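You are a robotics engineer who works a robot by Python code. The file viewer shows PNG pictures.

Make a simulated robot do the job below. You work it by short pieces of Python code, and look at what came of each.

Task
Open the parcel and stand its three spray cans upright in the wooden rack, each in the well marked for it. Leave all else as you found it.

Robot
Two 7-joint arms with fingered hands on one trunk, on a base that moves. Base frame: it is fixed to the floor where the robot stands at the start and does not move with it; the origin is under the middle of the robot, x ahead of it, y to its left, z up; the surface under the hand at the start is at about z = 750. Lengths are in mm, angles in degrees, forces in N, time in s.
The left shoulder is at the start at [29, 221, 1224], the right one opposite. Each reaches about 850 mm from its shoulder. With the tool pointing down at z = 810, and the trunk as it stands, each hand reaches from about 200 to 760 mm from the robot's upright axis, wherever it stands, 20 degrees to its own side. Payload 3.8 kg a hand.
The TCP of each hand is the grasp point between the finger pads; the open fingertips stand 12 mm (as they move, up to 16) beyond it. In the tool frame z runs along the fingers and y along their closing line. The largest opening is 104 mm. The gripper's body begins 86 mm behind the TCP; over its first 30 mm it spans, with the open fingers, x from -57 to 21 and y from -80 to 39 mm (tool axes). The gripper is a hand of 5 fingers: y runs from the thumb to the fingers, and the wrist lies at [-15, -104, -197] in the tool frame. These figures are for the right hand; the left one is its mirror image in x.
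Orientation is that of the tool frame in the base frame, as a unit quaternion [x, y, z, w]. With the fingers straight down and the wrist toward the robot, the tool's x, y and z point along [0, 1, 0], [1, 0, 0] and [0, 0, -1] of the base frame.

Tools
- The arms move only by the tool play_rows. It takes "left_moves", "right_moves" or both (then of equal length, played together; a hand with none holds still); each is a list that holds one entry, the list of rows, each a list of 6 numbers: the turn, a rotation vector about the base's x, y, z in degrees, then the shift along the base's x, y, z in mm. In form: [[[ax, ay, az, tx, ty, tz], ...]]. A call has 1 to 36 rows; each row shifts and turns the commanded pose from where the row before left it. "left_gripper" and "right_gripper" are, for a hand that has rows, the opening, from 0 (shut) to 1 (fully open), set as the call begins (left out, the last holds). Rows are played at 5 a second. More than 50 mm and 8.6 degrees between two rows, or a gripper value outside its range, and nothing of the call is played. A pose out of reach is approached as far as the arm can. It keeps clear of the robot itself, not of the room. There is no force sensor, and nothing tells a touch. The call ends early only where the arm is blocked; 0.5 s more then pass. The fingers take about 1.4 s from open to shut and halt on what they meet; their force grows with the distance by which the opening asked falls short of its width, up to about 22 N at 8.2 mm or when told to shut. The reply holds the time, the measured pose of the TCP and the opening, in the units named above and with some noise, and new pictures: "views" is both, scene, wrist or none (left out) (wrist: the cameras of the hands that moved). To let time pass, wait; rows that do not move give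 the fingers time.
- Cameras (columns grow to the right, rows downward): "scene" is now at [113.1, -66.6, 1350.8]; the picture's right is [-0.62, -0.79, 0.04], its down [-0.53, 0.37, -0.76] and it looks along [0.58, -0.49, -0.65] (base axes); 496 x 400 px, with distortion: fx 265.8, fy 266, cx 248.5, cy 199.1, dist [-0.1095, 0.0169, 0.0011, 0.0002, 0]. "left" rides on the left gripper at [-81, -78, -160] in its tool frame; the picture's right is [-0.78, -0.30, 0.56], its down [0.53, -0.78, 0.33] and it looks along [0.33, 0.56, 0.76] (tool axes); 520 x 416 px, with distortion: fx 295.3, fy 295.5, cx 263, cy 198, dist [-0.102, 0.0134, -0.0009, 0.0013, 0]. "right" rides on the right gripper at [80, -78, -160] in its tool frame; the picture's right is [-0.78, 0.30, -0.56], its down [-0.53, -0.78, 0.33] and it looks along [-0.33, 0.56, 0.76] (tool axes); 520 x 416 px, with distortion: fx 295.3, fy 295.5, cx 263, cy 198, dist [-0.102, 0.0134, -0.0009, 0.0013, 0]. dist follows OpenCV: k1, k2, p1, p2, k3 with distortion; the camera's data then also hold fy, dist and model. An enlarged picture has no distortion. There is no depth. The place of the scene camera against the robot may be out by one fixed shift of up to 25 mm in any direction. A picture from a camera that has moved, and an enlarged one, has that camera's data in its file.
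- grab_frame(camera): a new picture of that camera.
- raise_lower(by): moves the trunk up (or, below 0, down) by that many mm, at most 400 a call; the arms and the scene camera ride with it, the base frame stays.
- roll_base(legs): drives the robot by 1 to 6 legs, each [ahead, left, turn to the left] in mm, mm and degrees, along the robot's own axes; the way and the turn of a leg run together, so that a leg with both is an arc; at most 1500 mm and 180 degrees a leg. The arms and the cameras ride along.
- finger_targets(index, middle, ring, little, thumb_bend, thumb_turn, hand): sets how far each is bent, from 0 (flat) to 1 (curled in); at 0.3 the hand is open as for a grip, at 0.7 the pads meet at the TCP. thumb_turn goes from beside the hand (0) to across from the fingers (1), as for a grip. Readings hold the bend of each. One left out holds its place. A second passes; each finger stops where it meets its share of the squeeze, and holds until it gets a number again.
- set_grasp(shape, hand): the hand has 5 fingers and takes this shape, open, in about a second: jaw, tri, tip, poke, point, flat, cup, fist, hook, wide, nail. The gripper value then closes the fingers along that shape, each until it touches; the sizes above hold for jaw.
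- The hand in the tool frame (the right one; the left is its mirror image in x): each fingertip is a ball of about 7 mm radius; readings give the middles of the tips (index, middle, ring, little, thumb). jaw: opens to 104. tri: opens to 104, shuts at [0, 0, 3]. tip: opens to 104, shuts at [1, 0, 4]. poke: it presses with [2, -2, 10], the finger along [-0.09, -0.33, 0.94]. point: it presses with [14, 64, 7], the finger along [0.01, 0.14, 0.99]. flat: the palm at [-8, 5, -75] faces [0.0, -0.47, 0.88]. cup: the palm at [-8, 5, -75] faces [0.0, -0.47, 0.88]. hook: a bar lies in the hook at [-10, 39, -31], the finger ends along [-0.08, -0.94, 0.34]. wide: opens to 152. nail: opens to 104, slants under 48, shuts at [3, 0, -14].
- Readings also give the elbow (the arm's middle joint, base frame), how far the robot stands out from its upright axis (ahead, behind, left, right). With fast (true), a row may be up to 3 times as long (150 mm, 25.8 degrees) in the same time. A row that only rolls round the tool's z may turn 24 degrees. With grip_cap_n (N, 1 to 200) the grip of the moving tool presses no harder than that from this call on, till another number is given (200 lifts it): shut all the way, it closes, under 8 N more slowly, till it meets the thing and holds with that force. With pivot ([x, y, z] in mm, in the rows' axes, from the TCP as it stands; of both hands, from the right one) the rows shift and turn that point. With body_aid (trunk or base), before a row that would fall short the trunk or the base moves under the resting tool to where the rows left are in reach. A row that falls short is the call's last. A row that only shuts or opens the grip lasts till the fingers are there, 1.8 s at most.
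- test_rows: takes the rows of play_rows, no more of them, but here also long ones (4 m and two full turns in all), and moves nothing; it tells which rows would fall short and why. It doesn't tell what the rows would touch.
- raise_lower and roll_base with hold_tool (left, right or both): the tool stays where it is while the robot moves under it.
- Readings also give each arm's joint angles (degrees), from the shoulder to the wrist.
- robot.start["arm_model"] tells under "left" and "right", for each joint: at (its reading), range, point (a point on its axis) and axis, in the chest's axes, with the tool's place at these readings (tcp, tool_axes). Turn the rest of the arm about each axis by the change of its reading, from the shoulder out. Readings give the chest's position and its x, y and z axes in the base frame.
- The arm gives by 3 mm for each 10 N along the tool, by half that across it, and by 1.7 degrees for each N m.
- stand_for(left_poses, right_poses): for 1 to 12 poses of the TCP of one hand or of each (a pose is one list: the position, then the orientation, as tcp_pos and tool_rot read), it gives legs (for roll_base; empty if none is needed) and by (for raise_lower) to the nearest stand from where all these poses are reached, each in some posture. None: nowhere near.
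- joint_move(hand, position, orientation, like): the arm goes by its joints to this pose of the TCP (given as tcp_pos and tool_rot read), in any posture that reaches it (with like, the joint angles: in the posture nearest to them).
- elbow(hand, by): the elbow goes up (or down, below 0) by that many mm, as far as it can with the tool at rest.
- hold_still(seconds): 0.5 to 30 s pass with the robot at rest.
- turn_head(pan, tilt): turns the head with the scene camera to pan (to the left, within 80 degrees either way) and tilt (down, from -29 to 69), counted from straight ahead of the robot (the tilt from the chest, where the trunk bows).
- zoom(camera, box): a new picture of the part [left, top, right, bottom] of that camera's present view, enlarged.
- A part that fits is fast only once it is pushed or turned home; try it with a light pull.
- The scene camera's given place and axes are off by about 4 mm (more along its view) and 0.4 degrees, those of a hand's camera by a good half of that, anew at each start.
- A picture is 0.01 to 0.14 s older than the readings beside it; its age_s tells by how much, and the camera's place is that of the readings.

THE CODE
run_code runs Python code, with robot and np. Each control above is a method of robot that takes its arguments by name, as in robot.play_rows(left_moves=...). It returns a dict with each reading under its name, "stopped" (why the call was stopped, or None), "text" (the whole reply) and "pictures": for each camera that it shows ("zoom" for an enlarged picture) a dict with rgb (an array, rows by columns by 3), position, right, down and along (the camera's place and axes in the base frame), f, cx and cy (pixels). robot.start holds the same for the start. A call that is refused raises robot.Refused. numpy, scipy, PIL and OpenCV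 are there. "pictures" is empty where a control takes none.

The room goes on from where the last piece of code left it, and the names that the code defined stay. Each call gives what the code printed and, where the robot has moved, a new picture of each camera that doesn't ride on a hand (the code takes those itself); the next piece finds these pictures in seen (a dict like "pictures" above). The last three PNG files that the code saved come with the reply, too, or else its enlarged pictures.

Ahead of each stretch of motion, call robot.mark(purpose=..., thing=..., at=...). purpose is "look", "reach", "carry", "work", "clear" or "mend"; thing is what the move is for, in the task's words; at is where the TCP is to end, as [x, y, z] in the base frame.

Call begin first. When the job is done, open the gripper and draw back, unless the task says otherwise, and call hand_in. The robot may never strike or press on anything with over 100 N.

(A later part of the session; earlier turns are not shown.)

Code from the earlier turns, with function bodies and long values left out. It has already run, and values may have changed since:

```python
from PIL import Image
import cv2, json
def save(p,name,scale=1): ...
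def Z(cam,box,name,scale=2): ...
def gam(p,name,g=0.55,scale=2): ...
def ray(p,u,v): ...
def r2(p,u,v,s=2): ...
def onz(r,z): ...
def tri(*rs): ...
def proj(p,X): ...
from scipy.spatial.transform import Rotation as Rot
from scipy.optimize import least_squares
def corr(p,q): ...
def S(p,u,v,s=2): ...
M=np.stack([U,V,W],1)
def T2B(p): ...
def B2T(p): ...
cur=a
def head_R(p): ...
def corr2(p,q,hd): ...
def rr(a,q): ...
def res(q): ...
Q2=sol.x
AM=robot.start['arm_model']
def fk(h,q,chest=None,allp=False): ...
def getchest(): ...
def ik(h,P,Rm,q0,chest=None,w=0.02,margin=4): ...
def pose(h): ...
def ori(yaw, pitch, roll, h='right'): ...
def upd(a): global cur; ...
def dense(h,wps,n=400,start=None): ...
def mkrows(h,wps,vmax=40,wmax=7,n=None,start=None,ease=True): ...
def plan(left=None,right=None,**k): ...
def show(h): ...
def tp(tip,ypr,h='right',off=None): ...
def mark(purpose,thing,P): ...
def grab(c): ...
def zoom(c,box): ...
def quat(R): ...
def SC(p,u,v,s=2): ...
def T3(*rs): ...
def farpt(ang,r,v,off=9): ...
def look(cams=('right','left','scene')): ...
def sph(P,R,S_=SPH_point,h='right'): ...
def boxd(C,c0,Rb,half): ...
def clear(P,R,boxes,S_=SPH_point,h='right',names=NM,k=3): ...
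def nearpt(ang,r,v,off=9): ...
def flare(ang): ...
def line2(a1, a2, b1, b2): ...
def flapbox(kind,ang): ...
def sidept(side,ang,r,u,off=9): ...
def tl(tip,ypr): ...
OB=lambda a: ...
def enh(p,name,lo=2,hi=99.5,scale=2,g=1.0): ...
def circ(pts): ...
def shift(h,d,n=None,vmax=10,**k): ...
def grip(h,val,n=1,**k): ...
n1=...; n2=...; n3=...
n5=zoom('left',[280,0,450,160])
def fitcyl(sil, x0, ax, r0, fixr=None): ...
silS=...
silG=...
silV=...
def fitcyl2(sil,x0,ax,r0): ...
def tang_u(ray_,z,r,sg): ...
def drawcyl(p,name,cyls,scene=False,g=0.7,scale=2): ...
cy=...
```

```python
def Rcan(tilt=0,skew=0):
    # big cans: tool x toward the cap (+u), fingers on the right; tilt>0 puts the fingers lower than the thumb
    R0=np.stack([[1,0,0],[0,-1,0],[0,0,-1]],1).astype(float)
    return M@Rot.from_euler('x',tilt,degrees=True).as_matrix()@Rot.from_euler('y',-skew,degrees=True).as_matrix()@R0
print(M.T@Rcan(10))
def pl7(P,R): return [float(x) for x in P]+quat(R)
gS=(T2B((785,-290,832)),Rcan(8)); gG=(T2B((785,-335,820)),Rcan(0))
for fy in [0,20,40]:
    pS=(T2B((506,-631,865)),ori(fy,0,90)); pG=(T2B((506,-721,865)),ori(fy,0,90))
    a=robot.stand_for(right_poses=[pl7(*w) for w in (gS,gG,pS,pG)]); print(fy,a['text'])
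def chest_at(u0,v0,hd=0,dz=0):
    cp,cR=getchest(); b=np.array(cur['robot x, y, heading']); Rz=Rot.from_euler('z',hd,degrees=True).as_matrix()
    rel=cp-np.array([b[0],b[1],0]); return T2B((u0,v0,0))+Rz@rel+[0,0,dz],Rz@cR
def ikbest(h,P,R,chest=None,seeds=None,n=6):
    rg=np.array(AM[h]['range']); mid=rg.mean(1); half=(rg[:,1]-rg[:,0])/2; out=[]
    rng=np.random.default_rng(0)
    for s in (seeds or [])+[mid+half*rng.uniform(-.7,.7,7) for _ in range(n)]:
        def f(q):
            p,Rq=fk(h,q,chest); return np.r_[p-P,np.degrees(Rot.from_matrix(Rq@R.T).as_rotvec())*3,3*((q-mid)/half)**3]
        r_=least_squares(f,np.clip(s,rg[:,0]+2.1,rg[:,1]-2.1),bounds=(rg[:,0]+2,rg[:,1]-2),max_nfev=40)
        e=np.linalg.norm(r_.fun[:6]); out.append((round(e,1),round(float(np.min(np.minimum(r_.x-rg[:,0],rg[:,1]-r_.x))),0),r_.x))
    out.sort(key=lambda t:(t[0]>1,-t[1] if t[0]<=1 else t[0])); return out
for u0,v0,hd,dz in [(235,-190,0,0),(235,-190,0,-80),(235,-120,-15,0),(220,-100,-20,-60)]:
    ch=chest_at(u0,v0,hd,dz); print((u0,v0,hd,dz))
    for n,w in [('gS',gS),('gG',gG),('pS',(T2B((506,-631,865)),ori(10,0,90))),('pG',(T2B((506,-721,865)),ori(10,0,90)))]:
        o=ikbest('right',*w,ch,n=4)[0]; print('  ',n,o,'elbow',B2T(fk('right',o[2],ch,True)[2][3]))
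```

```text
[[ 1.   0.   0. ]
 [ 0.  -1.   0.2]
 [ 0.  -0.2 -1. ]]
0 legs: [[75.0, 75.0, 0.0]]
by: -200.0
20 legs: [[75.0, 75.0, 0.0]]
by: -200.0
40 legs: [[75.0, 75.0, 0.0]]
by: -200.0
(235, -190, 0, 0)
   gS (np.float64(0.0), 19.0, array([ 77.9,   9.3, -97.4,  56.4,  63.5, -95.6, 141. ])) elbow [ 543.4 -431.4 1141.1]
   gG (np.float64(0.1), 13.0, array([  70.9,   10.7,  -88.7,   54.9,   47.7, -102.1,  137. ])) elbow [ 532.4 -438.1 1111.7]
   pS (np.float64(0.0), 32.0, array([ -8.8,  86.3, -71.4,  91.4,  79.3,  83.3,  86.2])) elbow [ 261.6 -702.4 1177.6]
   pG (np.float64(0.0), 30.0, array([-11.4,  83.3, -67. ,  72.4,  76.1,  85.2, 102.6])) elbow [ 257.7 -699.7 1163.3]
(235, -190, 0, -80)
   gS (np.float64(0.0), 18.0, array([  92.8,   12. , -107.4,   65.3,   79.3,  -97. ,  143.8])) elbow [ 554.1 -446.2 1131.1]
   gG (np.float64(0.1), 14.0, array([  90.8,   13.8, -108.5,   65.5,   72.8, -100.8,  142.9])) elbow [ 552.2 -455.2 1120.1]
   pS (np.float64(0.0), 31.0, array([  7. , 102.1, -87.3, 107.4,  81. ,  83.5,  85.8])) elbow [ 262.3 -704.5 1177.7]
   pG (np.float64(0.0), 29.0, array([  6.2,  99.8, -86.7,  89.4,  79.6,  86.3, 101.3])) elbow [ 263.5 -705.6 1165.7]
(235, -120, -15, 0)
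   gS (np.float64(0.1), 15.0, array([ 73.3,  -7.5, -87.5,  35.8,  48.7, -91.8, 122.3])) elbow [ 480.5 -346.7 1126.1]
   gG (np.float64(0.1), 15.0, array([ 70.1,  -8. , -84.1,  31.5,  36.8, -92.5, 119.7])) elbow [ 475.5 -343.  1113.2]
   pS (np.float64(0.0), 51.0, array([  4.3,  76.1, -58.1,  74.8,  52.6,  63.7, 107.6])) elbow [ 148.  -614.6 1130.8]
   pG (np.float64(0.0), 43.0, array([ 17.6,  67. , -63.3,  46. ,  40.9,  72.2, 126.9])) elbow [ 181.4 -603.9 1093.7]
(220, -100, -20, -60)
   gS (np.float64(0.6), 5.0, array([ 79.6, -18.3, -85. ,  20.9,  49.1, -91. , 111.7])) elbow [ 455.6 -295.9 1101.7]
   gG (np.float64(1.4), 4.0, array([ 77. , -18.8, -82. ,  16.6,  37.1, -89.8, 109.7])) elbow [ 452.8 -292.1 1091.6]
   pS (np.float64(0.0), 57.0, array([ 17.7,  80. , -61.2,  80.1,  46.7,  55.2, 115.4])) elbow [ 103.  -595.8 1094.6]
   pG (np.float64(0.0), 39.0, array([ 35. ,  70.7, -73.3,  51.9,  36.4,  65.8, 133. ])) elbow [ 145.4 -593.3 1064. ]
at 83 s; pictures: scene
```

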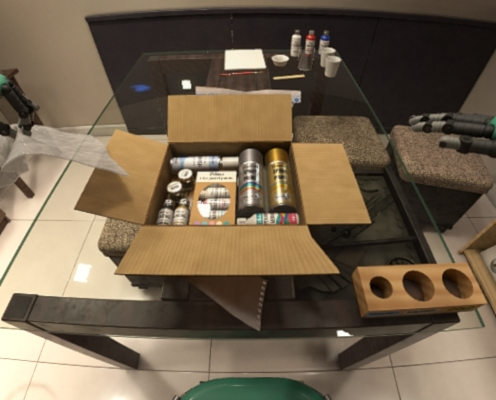

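```python
def Rvar(skew=0,tilt=0,yaw=0):
    # varnish: tool x toward the can's foot (+v), fingers on the far side; skew leans the hand toward the cap; tilt leans it toward the robot
    R0=np.stack([[0,1,0],[1,0,0],[0,0,-1]],1).astype(float)
    return M@Rot.from_euler('z',yaw,degrees=True).as_matrix()@Rot.from_euler('y',-tilt,degrees=True).as_matrix()@Rot.from_euler('x',skew,degrees=True).as_matrix()@R0
def upright(Rg,axis_T,zyaw):
    # turn the grasp so the can's axis points up and the tool z heads along zyaw
    a=T2B(axis_T); a=a/np.linalg.norm(a); Ra=Rot.align_vectors([[0,0,1.]],[a])[0].as_matrix(); R=Ra@Rg
    z=B2T(R[:,2]); cur_=np.degrees(np.arctan2(z[1],z[0]))
    return Rot.from_euler('z',zyaw-cur_,degrees=True).as_matrix()@R
print(M.T@Rvar(30,10))
for u0,v0,hd,dz in [(235,-190,0,0),(235,-190,0,60)]:
  ch=chest_at(u0,v0,hd,dz); print((u0,v0,hd,dz))
  for sk in [15,30]:
    Rg=Rvar(sk,10)
    for n,w in [('g0',(T2B((850,-170,830)),Rg)),('g1',(T2B((835,-275,812)),Rg))]+[(f'p{zy}',(T2B((506,-549,860)),upright(Rg,(0,-1,0),zy))) for zy in (-90,-65,-40,-15)]:
        o=ikbest('right',*w,ch,n=5); o1=o[0]; pts=fk('right',o1[2],ch,True)[2]; print('  ',sk,n,o1[:2],o1[2],'elbow',B2T(pts[3]),'wrist',B2T(pts[5]),'cam',B2T(w[0]+w[1]@np.array([80,-78,-160])))
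```

```text
[[-0.1  1.   0.2]
 [ 0.9 -0.   0.5]
 [ 0.5  0.2 -0.9]]
(235, -190, 0, 0)
   15 g0 (np.float64(0.0), 39.0) [ 51.5  15.7 -66.   71.9  14.5 -47.1  67.5] elbow [ 483.8 -466.2 1039.6] wrist [ 714.7 -235.6  995.7] cam [ 742.8 -134.1  989. ]
   15 g1 (np.float64(0.1), 57.0) [ 52.3  33.9 -72.6  82.   20.5 -39.4  70.8] elbow [ 461.8 -552.5 1060.7] wrist [ 699.7 -340.6  977.7] cam [ 727.8 -239.1  971. ]
   15 p-90 (np.float64(0.0), 18.0) [-34.9  19.5 -18.1 126.4 -76.1 -76.9  12.9] elbow [ 110.3 -501.6  990.6] wrist [ 401.6 -362.4  925.5] cam [ 428.  -373.7  824.1]
   15 p-65 (np.float64(0.1), 12.0) [ -21.7   69.5  -49.   132.   118.4   89.7 -142. ] elbow [ 227.  -678.6 1105.9] wrist [ 332.4 -424.   925.4] cam [ 361.2 -423.1  824.1]
   15 p-40 (np.float64(0.1), 14.0) [  -6.1   88.7  -73.6  130.2  103.6   77.4 -123.8] elbow [ 264.8 -704.1 1189.1] wrist [ 295.9 -509.1  925.5] cam [ 321.6 -496.1  824.1]
   15 p-15 (np.float64(0.0), 22.0) [  -2.    98.   -78.2  121.5   76.8   65.5 -102.6] elbow [ 269.9 -706.  1236.5] wrist [ 298.7 -601.6  925.5] cam [ 316.5 -579.   824.1]
   30 g0 (np.float64(0.0), 42.0) [ 46.7  19.5 -60.5  71.8  24.6 -31.9  63.1] elbow [ 466.3 -486.  1026.6] wrist [ 718.8 -281.6  972.7] cam [ 742.2 -180.7  992.3]
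   30 g1 (np.float64(0.1), 60.0) [ 50.4  37.4 -72.   78.5  33.6 -21.4  66.8] elbow [ 450.  -567.8 1060.5] wrist [ 703.8 -386.7  954.7] cam [ 727.2 -285.7  974.3]
   30 p-90 (np.float64(0.3), 8.0) [ -16.3   58.   -38.9  135.7  141.   101.5 -144.1] elbow [ 225.3 -650.5 1057.2] wrist [ 401.5 -385.9  971.5] cam [ 428.  -370.4  870.7]
   30 p-65 (np.float64(0.1), 4.0) [  -6.9   83.6  -61.3  140.4  135.8   85.6 -128.6] elbow [ 265.7 -700.1 1165.3] wrist [ 342.2 -445.2  971.5] cam [ 359.8 -420.1  870.7]
   30 p-40 (np.float64(0.1), 6.0) [  -0.5   99.2  -75.1  137.6  113.5   64.9 -114.2] elbow [ 271.6 -705.7 1243.1] wrist [ 313.7 -524.2  971.5] cam [ 319.1 -494.   870.7]
   30 p-15 (np.float64(0.0), 16.0) [  2.2 107.2 -77.5 128.3  80.2  50.8 -90.9] elbow [ 270.7 -700.4 1283.5] wrist [ 321.2 -607.7  971.6] cam [ 313.3 -578.1  870.7]
(235, -190, 0, 60)
   15 g0 (np.float64(0.0), 34.0) [ 48.8  11.5 -67.5  60.7   9.7 -38.2  70.2] elbow [ 476.8 -444.2 1086.8] wrist [ 714.7 -235.6  995.7] cam [ 742.8 -134.1  989. ]
   15 g1 (np.float64(0.0), 48.0) [ 39.6  25.1 -57.9  71.1  14.5 -33.7  59.2] elbow [ 436.  -514.3 1071. ] wrist [ 699.7 -340.6  977.7] cam [ 727.8 -239.1  971. ]
   15 p-90 (np.float64(0.0), 30.0) [-31.1  19.4 -20.4 113.9 -77.9 -76.3  22.3] elbow [ 125.5 -500.  1040.9] wrist [ 401.5 -362.4  925.6] cam [ 428.  -373.7  824.1]
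   15 p-65 (np.float64(0.1), 25.0) [ -21.    60.   -49.5  119.1  113.4   84.1 -138.7] elbow [ 210.3 -654.3 1126.8] wrist [ 332.4 -424.1  925.5] cam [ 361.2 -423.1  824.1]
   15 p-40 (np.float64(0.0), 27.0) [ -11.7   77.5  -67.4  117.5   99.8   74.1 -121.9] elbow [ 249.5 -692.  1195.5] wrist [ 295.9 -509.1  925.5] cam [ 321.6 -496.1  824.1]
   15 p-15 (np.float64(0.0), 35.0) [  -6.7   86.2  -73.1  109.4   74.    64.2 -101.4] elbow [ 262.4 -702.3 1237. ] wrist [ 298.7 -601.6  925.5] cam [ 316.5 -579.   824.1]
   30 g0 (np.float64(0.0), 38.0) [ 46.2  15.3 -64.7  59.4  22.3 -21.9  65.2] elbow [ 466.5 -464.  1080.1] wrist [ 718.8 -281.7  972.7] cam [ 742.2 -180.7  992.3]
   30 g1 (np.float64(0.0), 53.0) [ 43.3  29.9 -65.7  66.4  37.2 -15.2  54. ] elbow [ 441.3 -535.3 1086.9] wrist [ 703.8 -386.7  954.7] cam [ 727.2 -285.7  974.3]
   30 p-90 (np.float64(0.1), 20.0) [-36.8  17.7 -12.8 124.2 -63.7 -67.5  19.8] elbow [ 102.  -495.1 1053.8] wrist [ 401.5 -385.7  971.6] cam [ 428.  -370.4  870.7]
   30 p-65 (np.float64(0.1), 16.0) [ -12.8   73.   -57.   128.3  130.1   80.6 -128.3] elbow [ 246.8 -684.9 1176.2] wrist [ 342.2 -445.2  971.5] cam [ 359.8 -420.1  870.7]
   30 p-40 (np.float64(0.0), 18.0) [  -4.6   87.5  -72.   125.8  110.6   63.5 -114.2] elbow [ 265.7 -703.4 1243.6] wrist [ 313.7 -524.1  971.6] cam [ 319.1 -494.   870.7]
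   30 p-15 (np.float64(0.0), 27.0) [ -2.4  95.1 -73.9 117.4  78.7  50.2 -92.2] elbow [ 270.5 -706.2 1281.7] wrist [ 321.2 -607.7  971.6] cam [ 313.3 -578.1  870.7]
at 83 s; pictures: none, as the robot has not moved
```

```python
b=B2T([*cur['robot x, y, heading'][:2],0]); print(b)
mark('reach','silver spray can',gS[0])
upd(robot.roll_base(legs=[[float(235-b[0]),float(-192-b[1]),0.0]],hold_tool='left'))
print(cur['robot x, y, heading'],B2T([*cur['robot x, y, heading'][:2],0]),cur['stands out']); show('left'); show('right')
preS=(T2B((783,-297,925)),Rcan(8))
o=ikbest('right',*preS,None,seeds=[np.array([78,9,-97,56,63,-95,141.])],n=4); print(o[:3]); ql=o[0][2]
q0=np.array(cur['right_joint angles'])
for t in np.linspace(0,1,8):
    p,R,pts=fk('right',q0+(ql-q0)*t,allp=True); print(B2T(p),'elb',B2T(pts[3]),'wr',B2T(pts[5]),'cam',B2T(p+R@np.array([80,-78,-160])))
print(robot.test_rows(**plan(right=[preS],vmax=40))['text'])
```

```text
[ 173.1 -288.6    0. ]
[157.1, -260.2, -19.3] [ 234.3 -193.7    0. ] [525.0, 351.0, 555.0, 573.0]
left tcp [ 692.   129.8 1050.2] open 3.3 q [23.3, 64.2, -1.1, 104.5, 95.6, -80.7, -36.8] elbow [ 333.6  291.3 1115. ] bend [0.69, 0.7, 0.71, 0.46, 0.69, 1.0]
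  tips [[ 692.6  118.4 1048.8]
 [ 704.6  129.7 1047.2]
 [ 715.4  142.  1049.9]
 [ 749.8  122.  1066. ]
 [ 686.2  135.2 1046.5]]
right tcp [ 621.9 -494.1 1047.6] open 0.0 q [106.8, 105.6, -103.6, 125.3, 116.8, -46.8, -31.9] elbow [ 213.  -703.5 1206.4] bend [0.0, 0.0, 0.0, 0.0, 0.7, 0.0]
  tips [[ 680.7 -430.4 1097.3]
 [ 702.9 -438.8 1092.9]
 [ 711.4 -460.1 1092.1]
 [ 710.5 -494.2 1095.3]
 [ 631.  -440.1 1110.9]]
[(np.float64(0.0), 18.0, array([  95.7,   13.3, -108.9,   67.7,   81.7,  -97.1,  144.2])), (np.float64(0.1), 18.0, array([  95.4,   13.4, -108.4,   67.7,   81.3,  -97.3,  144.2])), (np.float64(11.6), 2.0, array([ 43.4, -21. ,  -6.6,  69.9, 136.2, 113. , -89.4]))]
[ 620.9 -492.4 1047.9] elb [ 214.5 -703.6 1205.7] wr [ 532.8 -619.2 1209.7] cam [ 491.9 -523.8 1190.9]
[ 636.  -477.7 1021.3] elb [ 279.9 -707.6 1219.8] wr [ 590.  -597.7 1204.4] cam [ 561.7 -496.2 1200.8]
[ 656.4 -459.   998.6] elb [ 345.2 -696.3 1230.1] wr [ 644.2 -562.4 1196.6] cam [ 639.2 -457.2 1193. ]
[ 681.8 -435.   977.2] elb [ 406.8 -670.1 1236.2] wr [ 692.3 -513.8 1186.3] cam [ 714.4 -412.3 1168.3]
[ 710.1 -406.   956.4] elb [ 461.1 -630.5 1238. ] wr [ 731.2 -453.3 1174.1] cam [ 779.2 -367.9 1134.9]
[ 738.6 -373.2  938. ] elb [ 505.3 -579.6 1235.8] wr [ 758.2 -382.6 1160.7] cam [ 828.3 -326.8 1105. ]
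[ 764.2 -337.   926. ] elb [ 536.6 -520.  1230.5] wr [ 771.1 -304.2 1147.2] cam [ 857.7 -286.6 1089.7]
[ 783. -297.  925.] elb [ 553.5 -454.9 1223. ] wr [ 768.  -221.1 1134.9] cam [ 863.  -242.1 1094.3]
every row is in reach
right fingertips at the last pose, as now bent (base frame): [[619.0, -634.0, 936.0], [595.0, -636.0, 930.0], [577.0, -621.0, 935.0], [562.0, -595.0, 950.0], [657.0, -610.0, 963.0]]
at 87 s; pictures: scene
```

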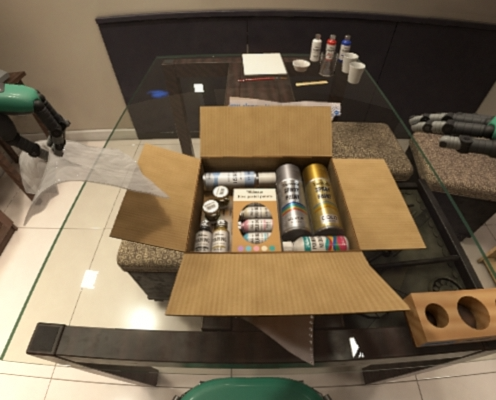

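```python
s3=zoom('scene',[265,150,355,260])
RS=Rcan(8,5)
preS=(T2B((792,-291,880)),RS)
wp=[(T2B((775,-320,950)),Rot.from_rotvec(Rot.from_matrix(pose('right')[1]@RS.T).as_rotvec()*0.12).as_matrix()@RS),preS]
t=robot.test_rows(**plan(right=wp+[(T2B((792,-289,833)),RS)],vmax=40,wmax=8)); print(t['text'])
if 'every row' in t['text']:
    upd(robot.set_grasp(shape='jaw',hand='right'))
    upd(robot.play_rows(**plan(right=wp,vmax=35,wmax=8),right_gripper=0.60)); show('right'); print(cur['right_fingertips'])
    D=look(('scene','right'))
cy=[((853,-70,808.5),(858,-206,808.5),22.5),((679,-290,818.7),(873,-289.5,818.7),32.5),((679,-362,818.7),(873,-361.3,818.7),32.5)]
drawcyl(s3,'c.png',cy,True)
```

```text
every row is in reach
right fingertips at the last pose, as now bent (base frame): [[629.0, -629.0, 846.0], [605.0, -630.0, 838.0], [587.0, -616.0, 841.0], [571.0, -589.0, 854.0], [665.0, -604.0, 875.0]]
right tcp [ 790.8 -290.1  879.1] open 62.4 q [81.5, 13.4, -95.0, 65.7, 61.7, -99.1, 146.0] elbow [ 542.8 -457.2 1159.6] bend [0.46, 0.46, 0.46, 0.46, 0.46, 0.99]
  tips [[ 797.4 -327.2  870.9]
 [ 780.  -327.2  868.3]
 [ 762.9 -329.5  871. ]
 [ 746.8 -331.1  881.2]
 [ 790.8 -251.1  881.3]]
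[[6.2, 37.9, 3.5], [-11.3, 38.2, 4.5], [-28.1, 40.1, 0.1], [-43.3, 40.2, -11.6], [-0.2, -38.9, 3.3]]
at 94 s; pictures: scene, a.png, b.png, c.png
```

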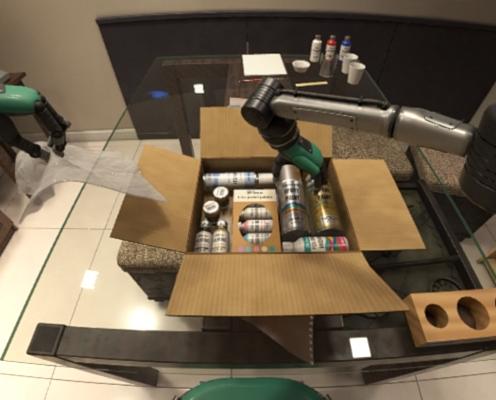

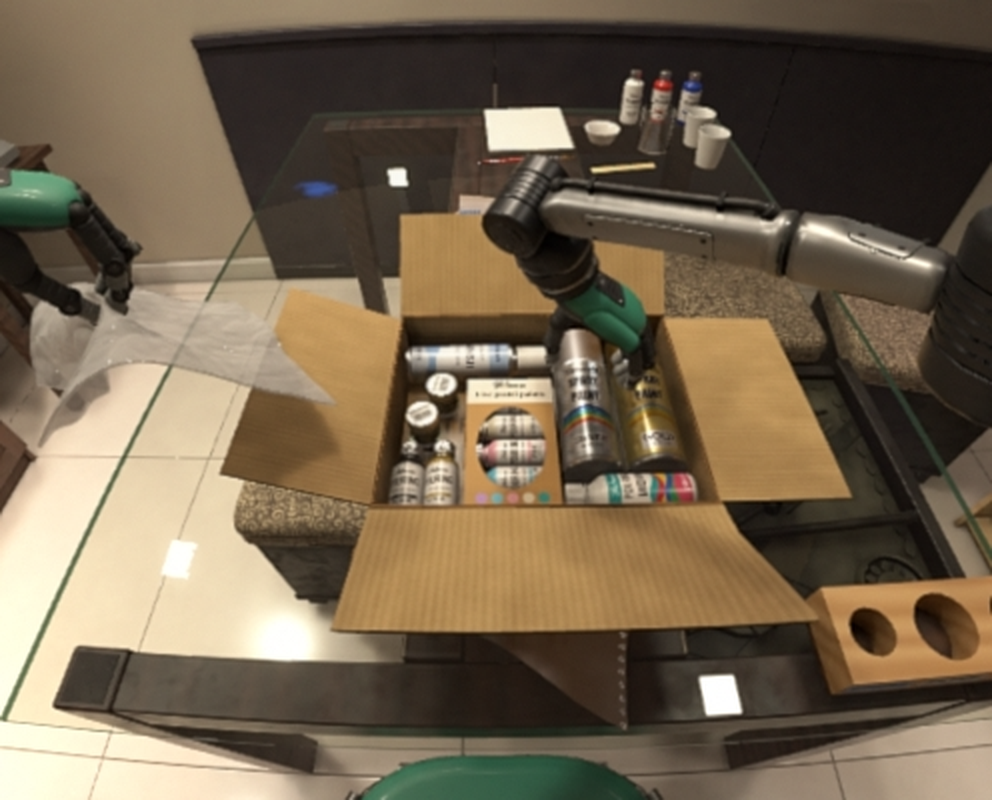

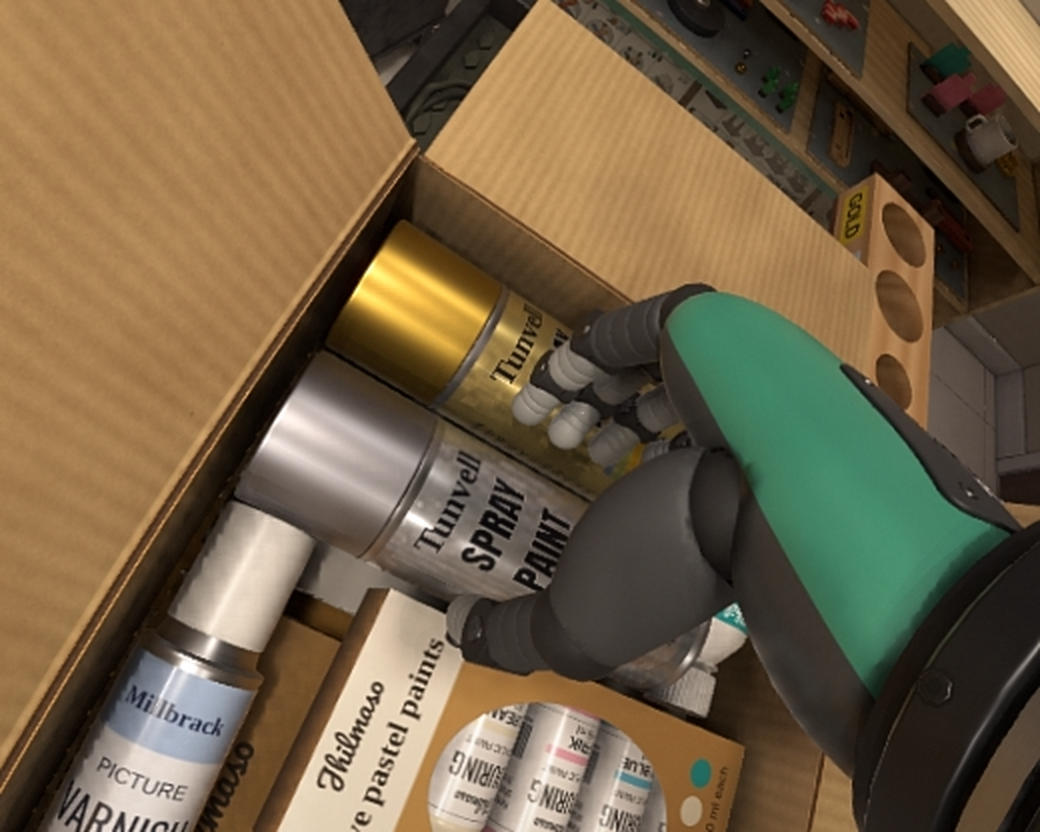

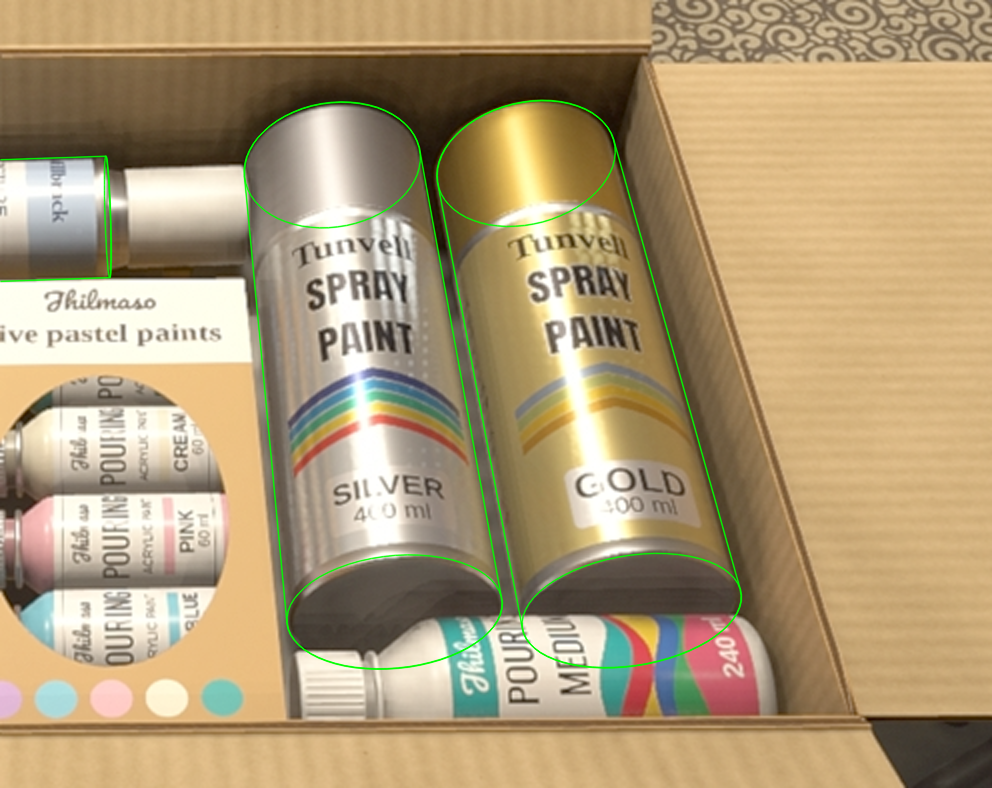

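```python
h1=zoom('right',[90,90,340,350]); drawcyl(h1,'a.png',cy+[((858,-214,808.5),(859,-256,808.5),18)])
h2=zoom('scene',[255,125,345,205]); gam(h2,'b.png',0.5)
h3=zoom('left',[260,0,520,200]); gam(h3,'c.png',0.55)
```

```text
at 94 s; pictures: a.png, b.png, c.png
```

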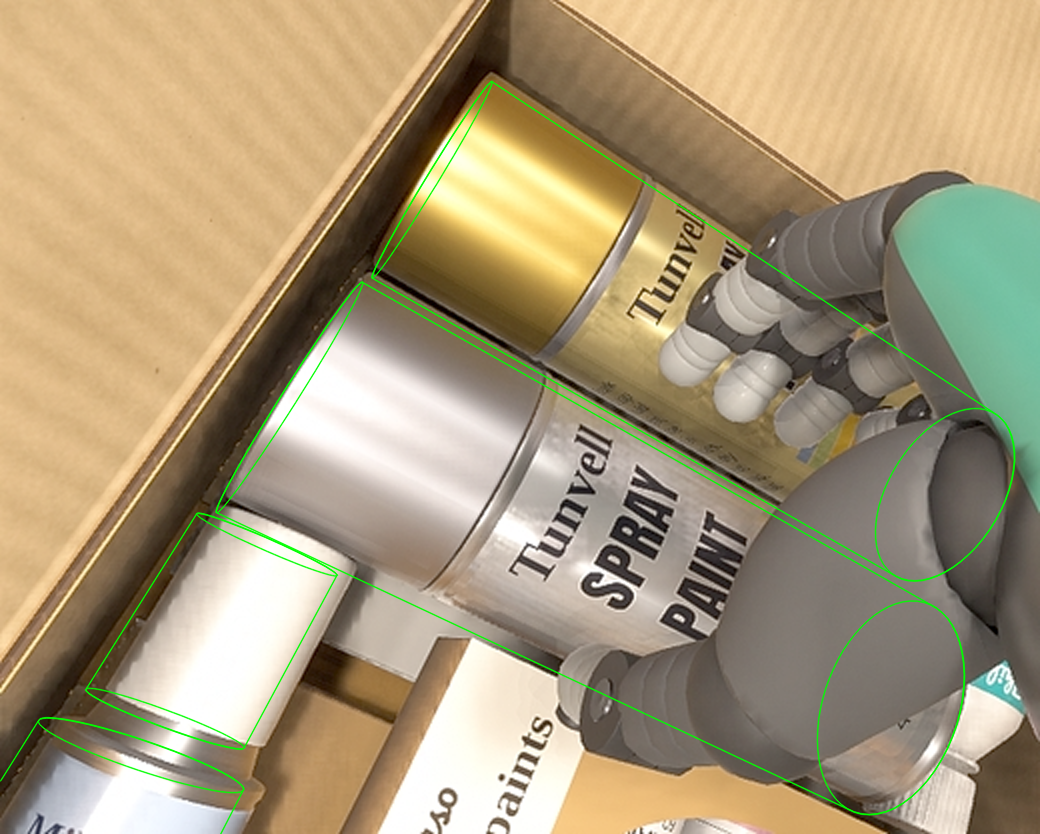

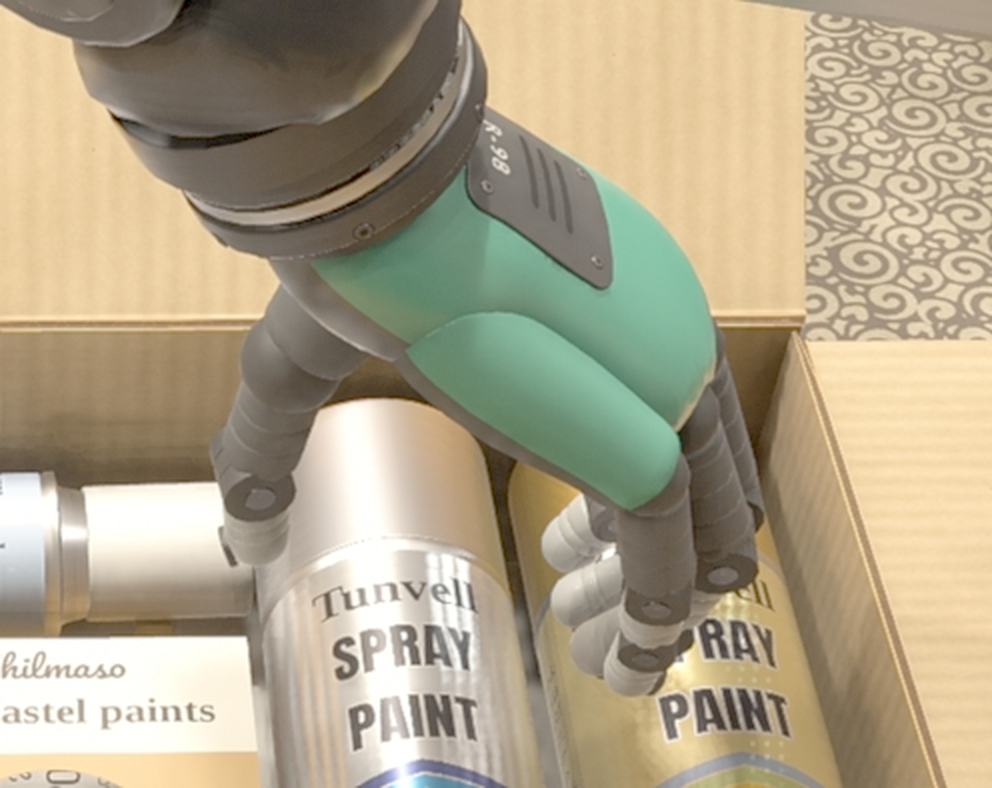

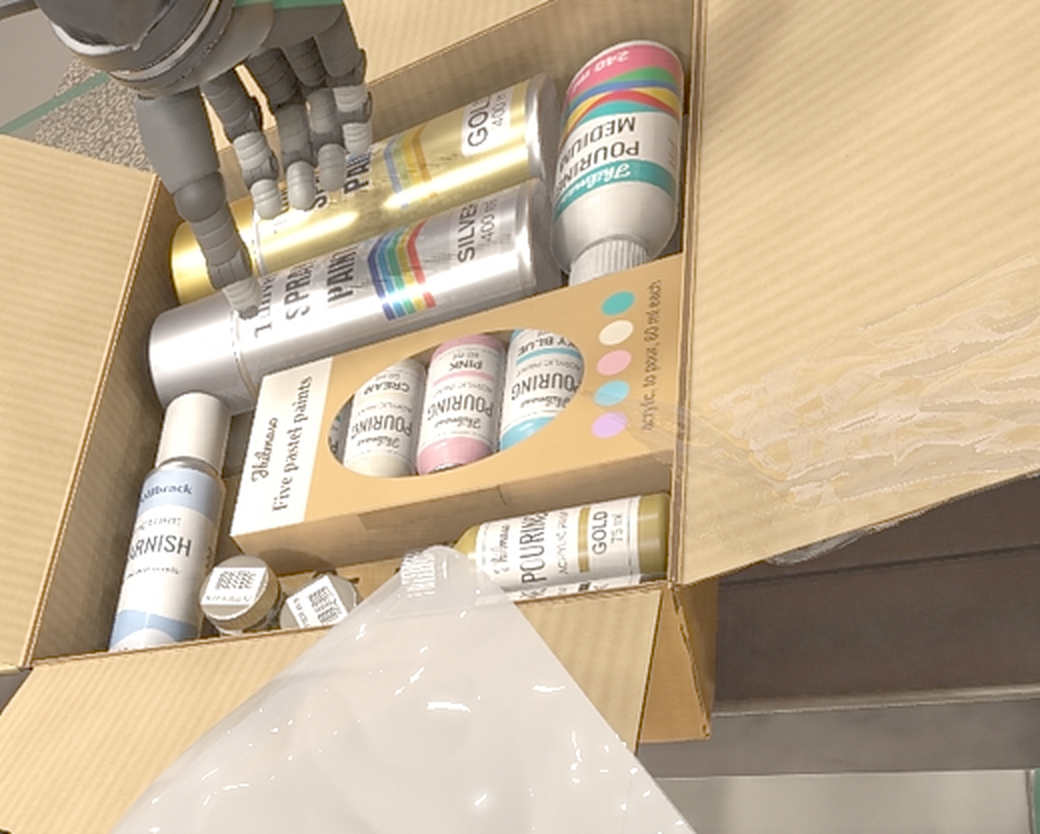

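```python
z0=pose('right')[0][2]
mark('reach','silver spray can',T2B((791,-290,835)))
dz=[-8,-12,-10,-6,-4]; dz.append(835-z0-sum(dz))
upd(robot.play_rows(right_moves=[[[0,0,0,0,0,float(d)] for d in dz]])); show('right'); print(cur['right_fingertips'])
h1=zoom('right',[90,90,340,350]); drawcyl(h1,'a.png',cy)
h2=zoom('scene',[255,150,345,230]); drawcyl(h2,'b.png',cy,True,g=0.5)
```

```text
right tcp [ 791.5 -289.1  845.6] open 62.1 q [79.0, 10.0, -97.8, 59.9, 60.6, -95.9, 145.7] elbow [ 545.  -439.3 1146.9] bend [0.46, 0.48, 0.46, 0.46, 0.46, 0.99]
  tips [[ 798.1 -326.5  838.4]
 [ 780.6 -324.1  838.1]
 [ 763.6 -328.7  838.5]
 [ 747.4 -330.   848.8]
 [ 791.6 -250.1  846.7]]
[[6.2, 37.9, 3.5], [-11.3, 35.6, 2.5], [-28.1, 40.1, 0.1], [-43.3, 40.2, -11.6], [-0.2, -38.9, 3.3]]
at 96 s; pictures: scene, a.png, b.png
```

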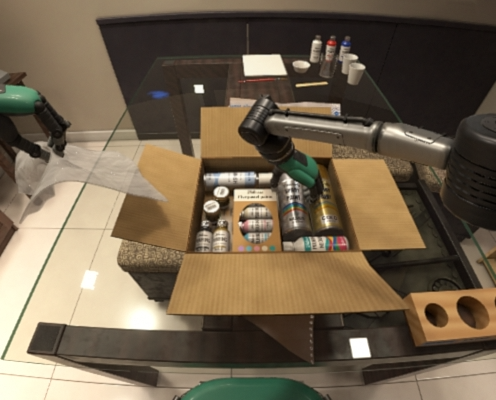

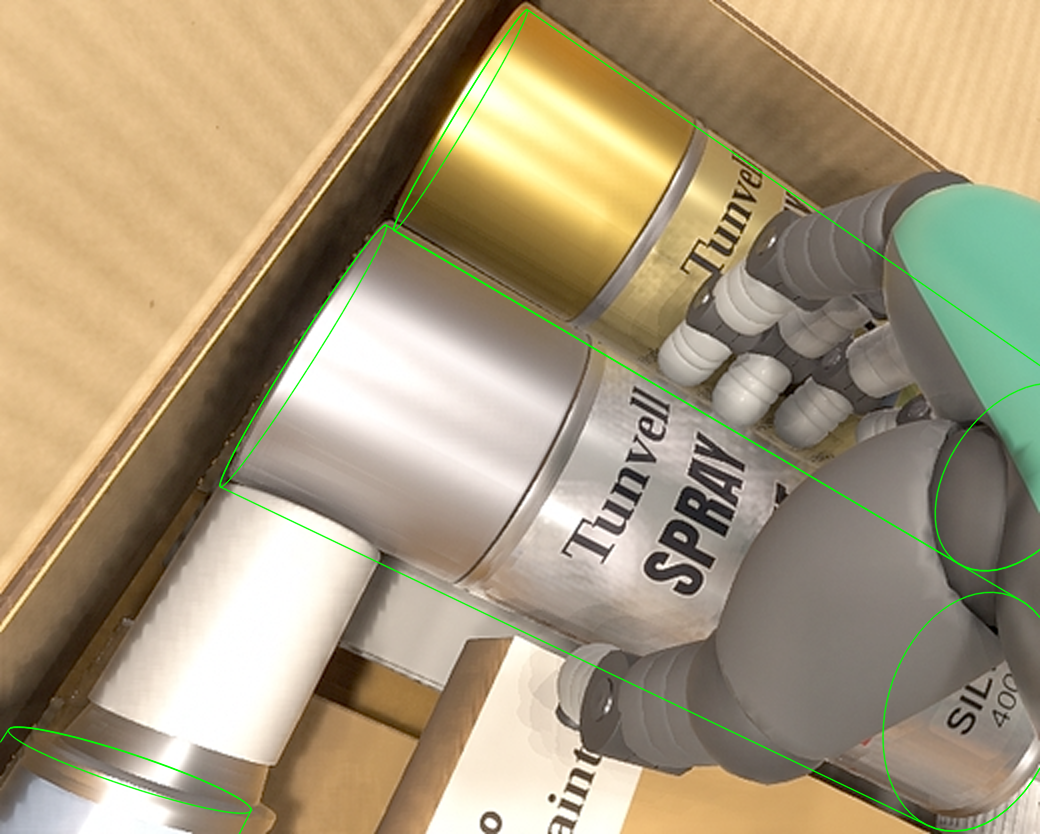

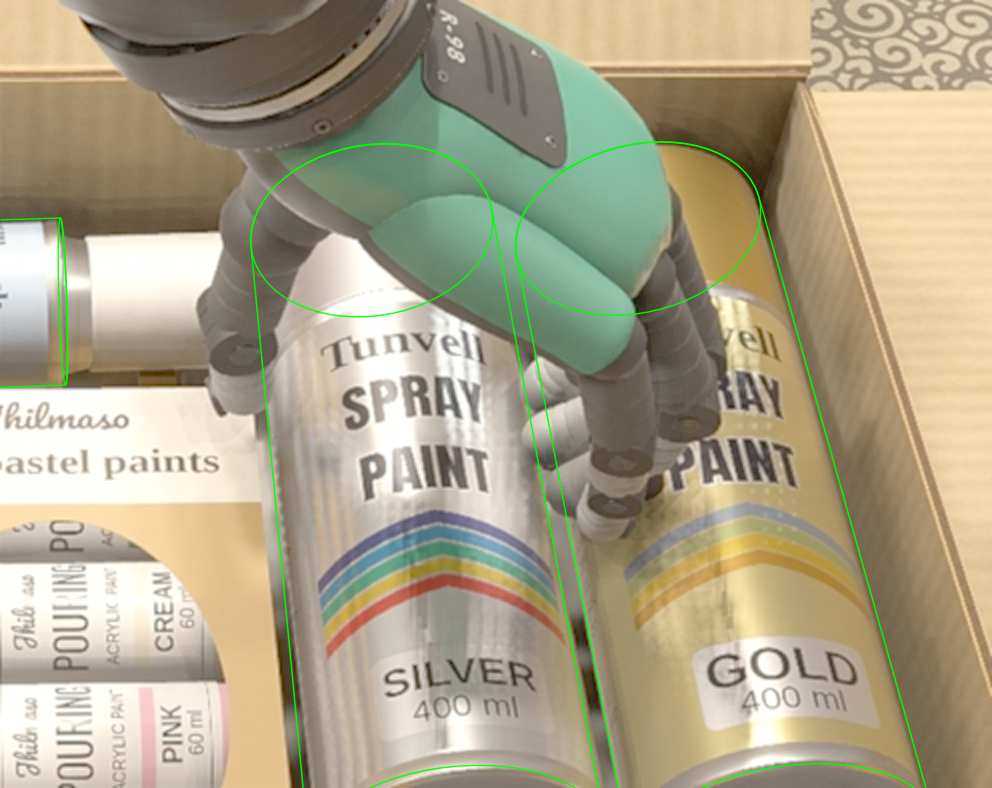

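```python
rv=T2B((-7.0,0,0))/4
upd(robot.play_rows(right_moves=[[[*map(float,rv),0,0,d] for d in (1.5,0.7,0,0)]])); show('right'); print(cur['right_fingertips'])
print(Rot.from_matrix(M.T@pose('right')[1]@Rcan(0,0).T@M).as_rotvec(degrees=True))
h1=zoom('right',[90,90,340,350]); drawcyl(h1,'a.png',cy)
h2=zoom('scene',[255,150,345,230]); drawcyl(h2,'b.png',cy,True,g=0.5)
```

```text
right tcp [ 792.5 -289.5  842.2] open 62.9 q [78.6, 5.2, -100.2, 54.6, 58.5, -98.8, 145.4] elbow [ 547.  -412.7 1143.5] bend [0.46, 0.45, 0.46, 0.46, 0.46, 0.99]
  tips [[ 799.1 -327.4  838.9]
 [ 781.9 -328.4  836.4]
 [ 764.7 -329.7  839.3]
 [ 748.5 -329.9  849.6]
 [ 792.5 -250.6  839.2]]
[[6.2, 37.9, 3.5], [-11.2, 38.9, 4.5], [-28.1, 40.1, 0.1], [-43.3, 40.2, -11.6], [-0.2, -38.9, 3.3]]
[ 0.5 -5.   0.2]
at 97 s; pictures: scene, a.png, b.png
```

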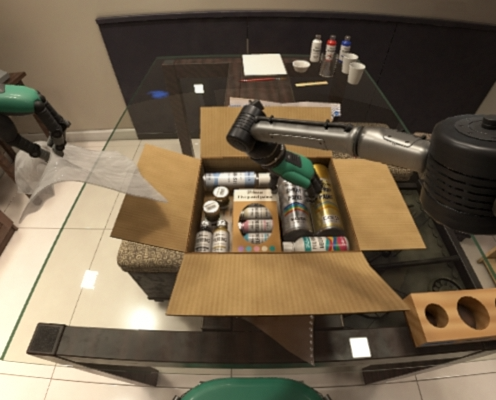

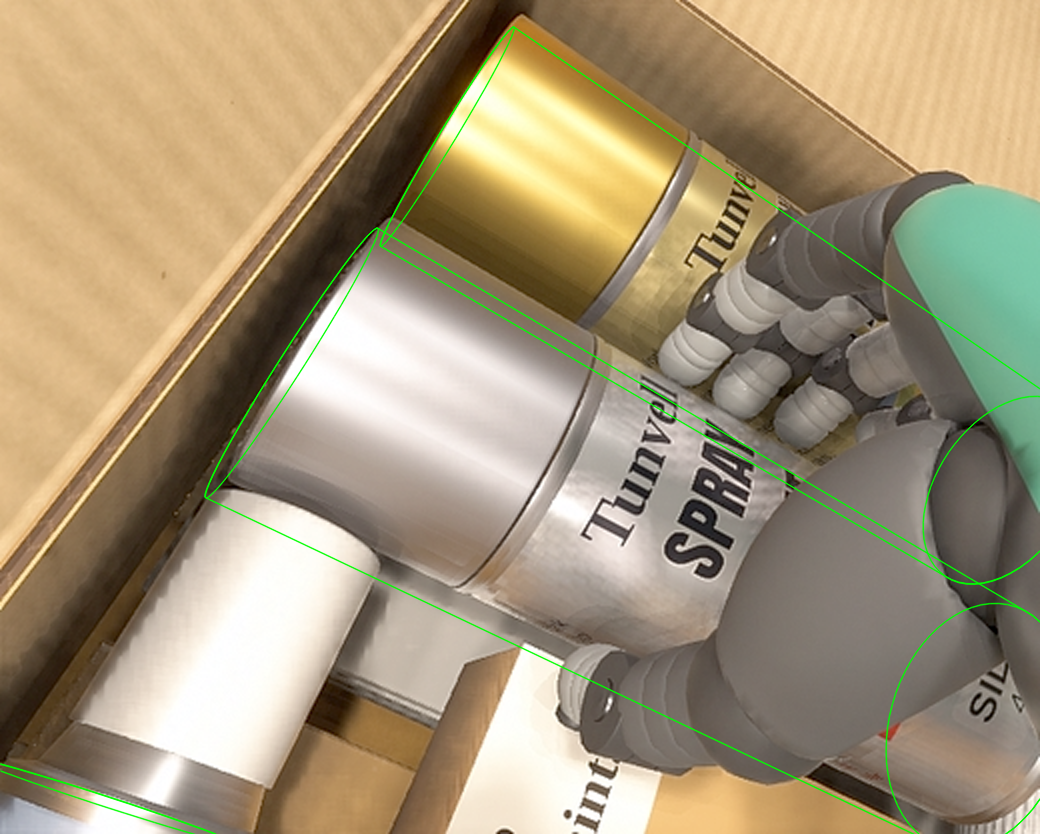

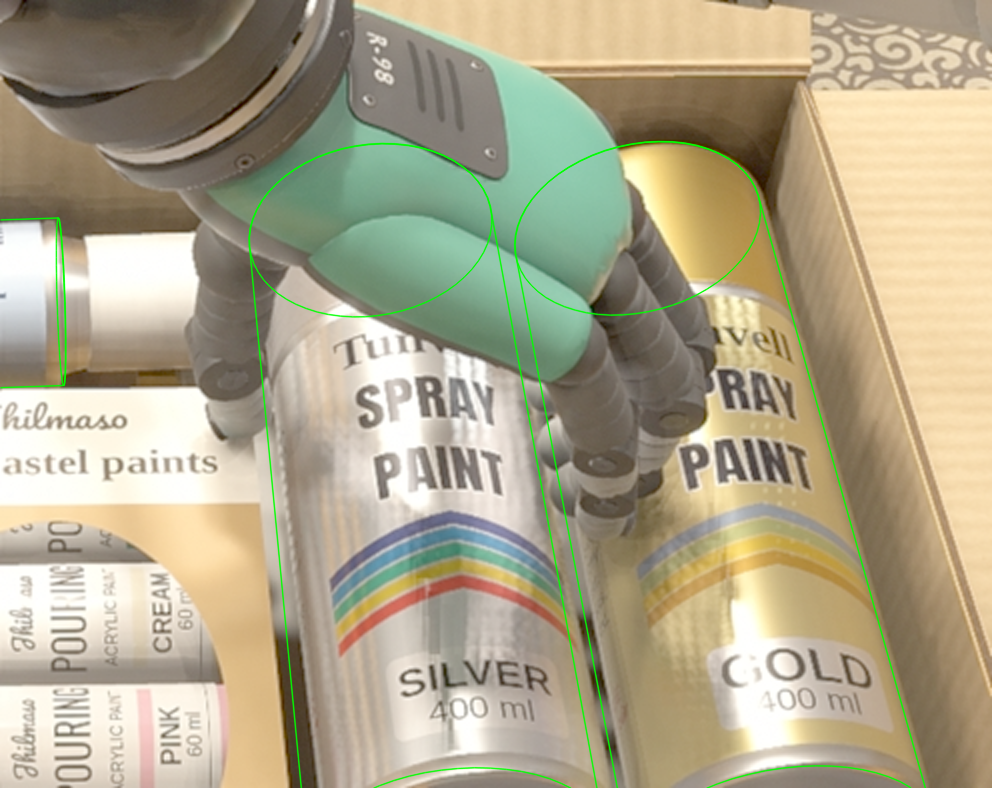

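```python
mark('work','silver spray can',pose('right')[0])
upd(robot.play_rows(right_moves=[[[0,0,0,0,0,1.5],[0,0,0,0,0,1.0]]+[[0,0,0,0,0,0]]*4],right_gripper=0.0)); show('right'); print(cur['right_fingertips'])
h1=zoom('right',[90,90,340,350]); drawcyl(h1,'a.png',cy)
mark('carry','silver spray can',pose('right')[0]+[0,0,14])
upd(robot.play_rows(right_moves=[[[0,0,0,0,0,d] for d in (3,4,5,4)]])); show('right'); print(cur['right_fingertips'])
h4=zoom('right',[90,90,340,350]); drawcyl(h4,'b.png',cy)
h2=zoom('scene',[255,150,355,250]); drawcyl(h2,'c.png',cy,True,g=0.5)
```

```text
right tcp [ 792.3 -289.9  842.2] open 51.2 q [78.6, 5.6, -100.0, 55.2, 58.6, -98.7, 145.6] elbow [ 544.4 -416.6 1144.2] bend [0.48, 0.47, 0.48, 0.51, 0.52, 1.0]
  tips [[ 797.9 -325.8  838.6]
 [ 782.  -327.2  837.6]
 [ 763.8 -327.3  839.7]
 [ 749.9 -324.   850. ]
 [ 792.7 -262.3  839.8]]
[[5.2, 35.9, 3.5], [-10.7, 37.3, 3.1], [-28.7, 37.4, -0.6], [-41.6, 33.9, -12.0], [0.1, -27.6, 2.8]]
right tcp [ 791.4 -291.3  858.3] open 19.9 q [79.9, 6.8, -99.0, 57.8, 58.9, -100.7, 145.8] elbow [ 546.7 -419.2 1150.4] bend [0.62, 0.56, 0.6, 0.58, 0.65, 1.0]
  tips [[ 798.  -308.4  854.3]
 [ 780.9 -315.2  853.4]
 [ 763.4 -311.8  856.1]
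 [ 747.1 -317.2  866.4]
 [ 792.4 -276.5  856. ]]
[[6.3, 17.1, 4.3], [-10.8, 24.0, 3.6], [-28.0, 20.5, -0.7], [-43.3, 25.8, -12.5], [0.8, -14.8, 2.6]]
at 101 s; pictures: scene, a.png, b.png, c.png
```

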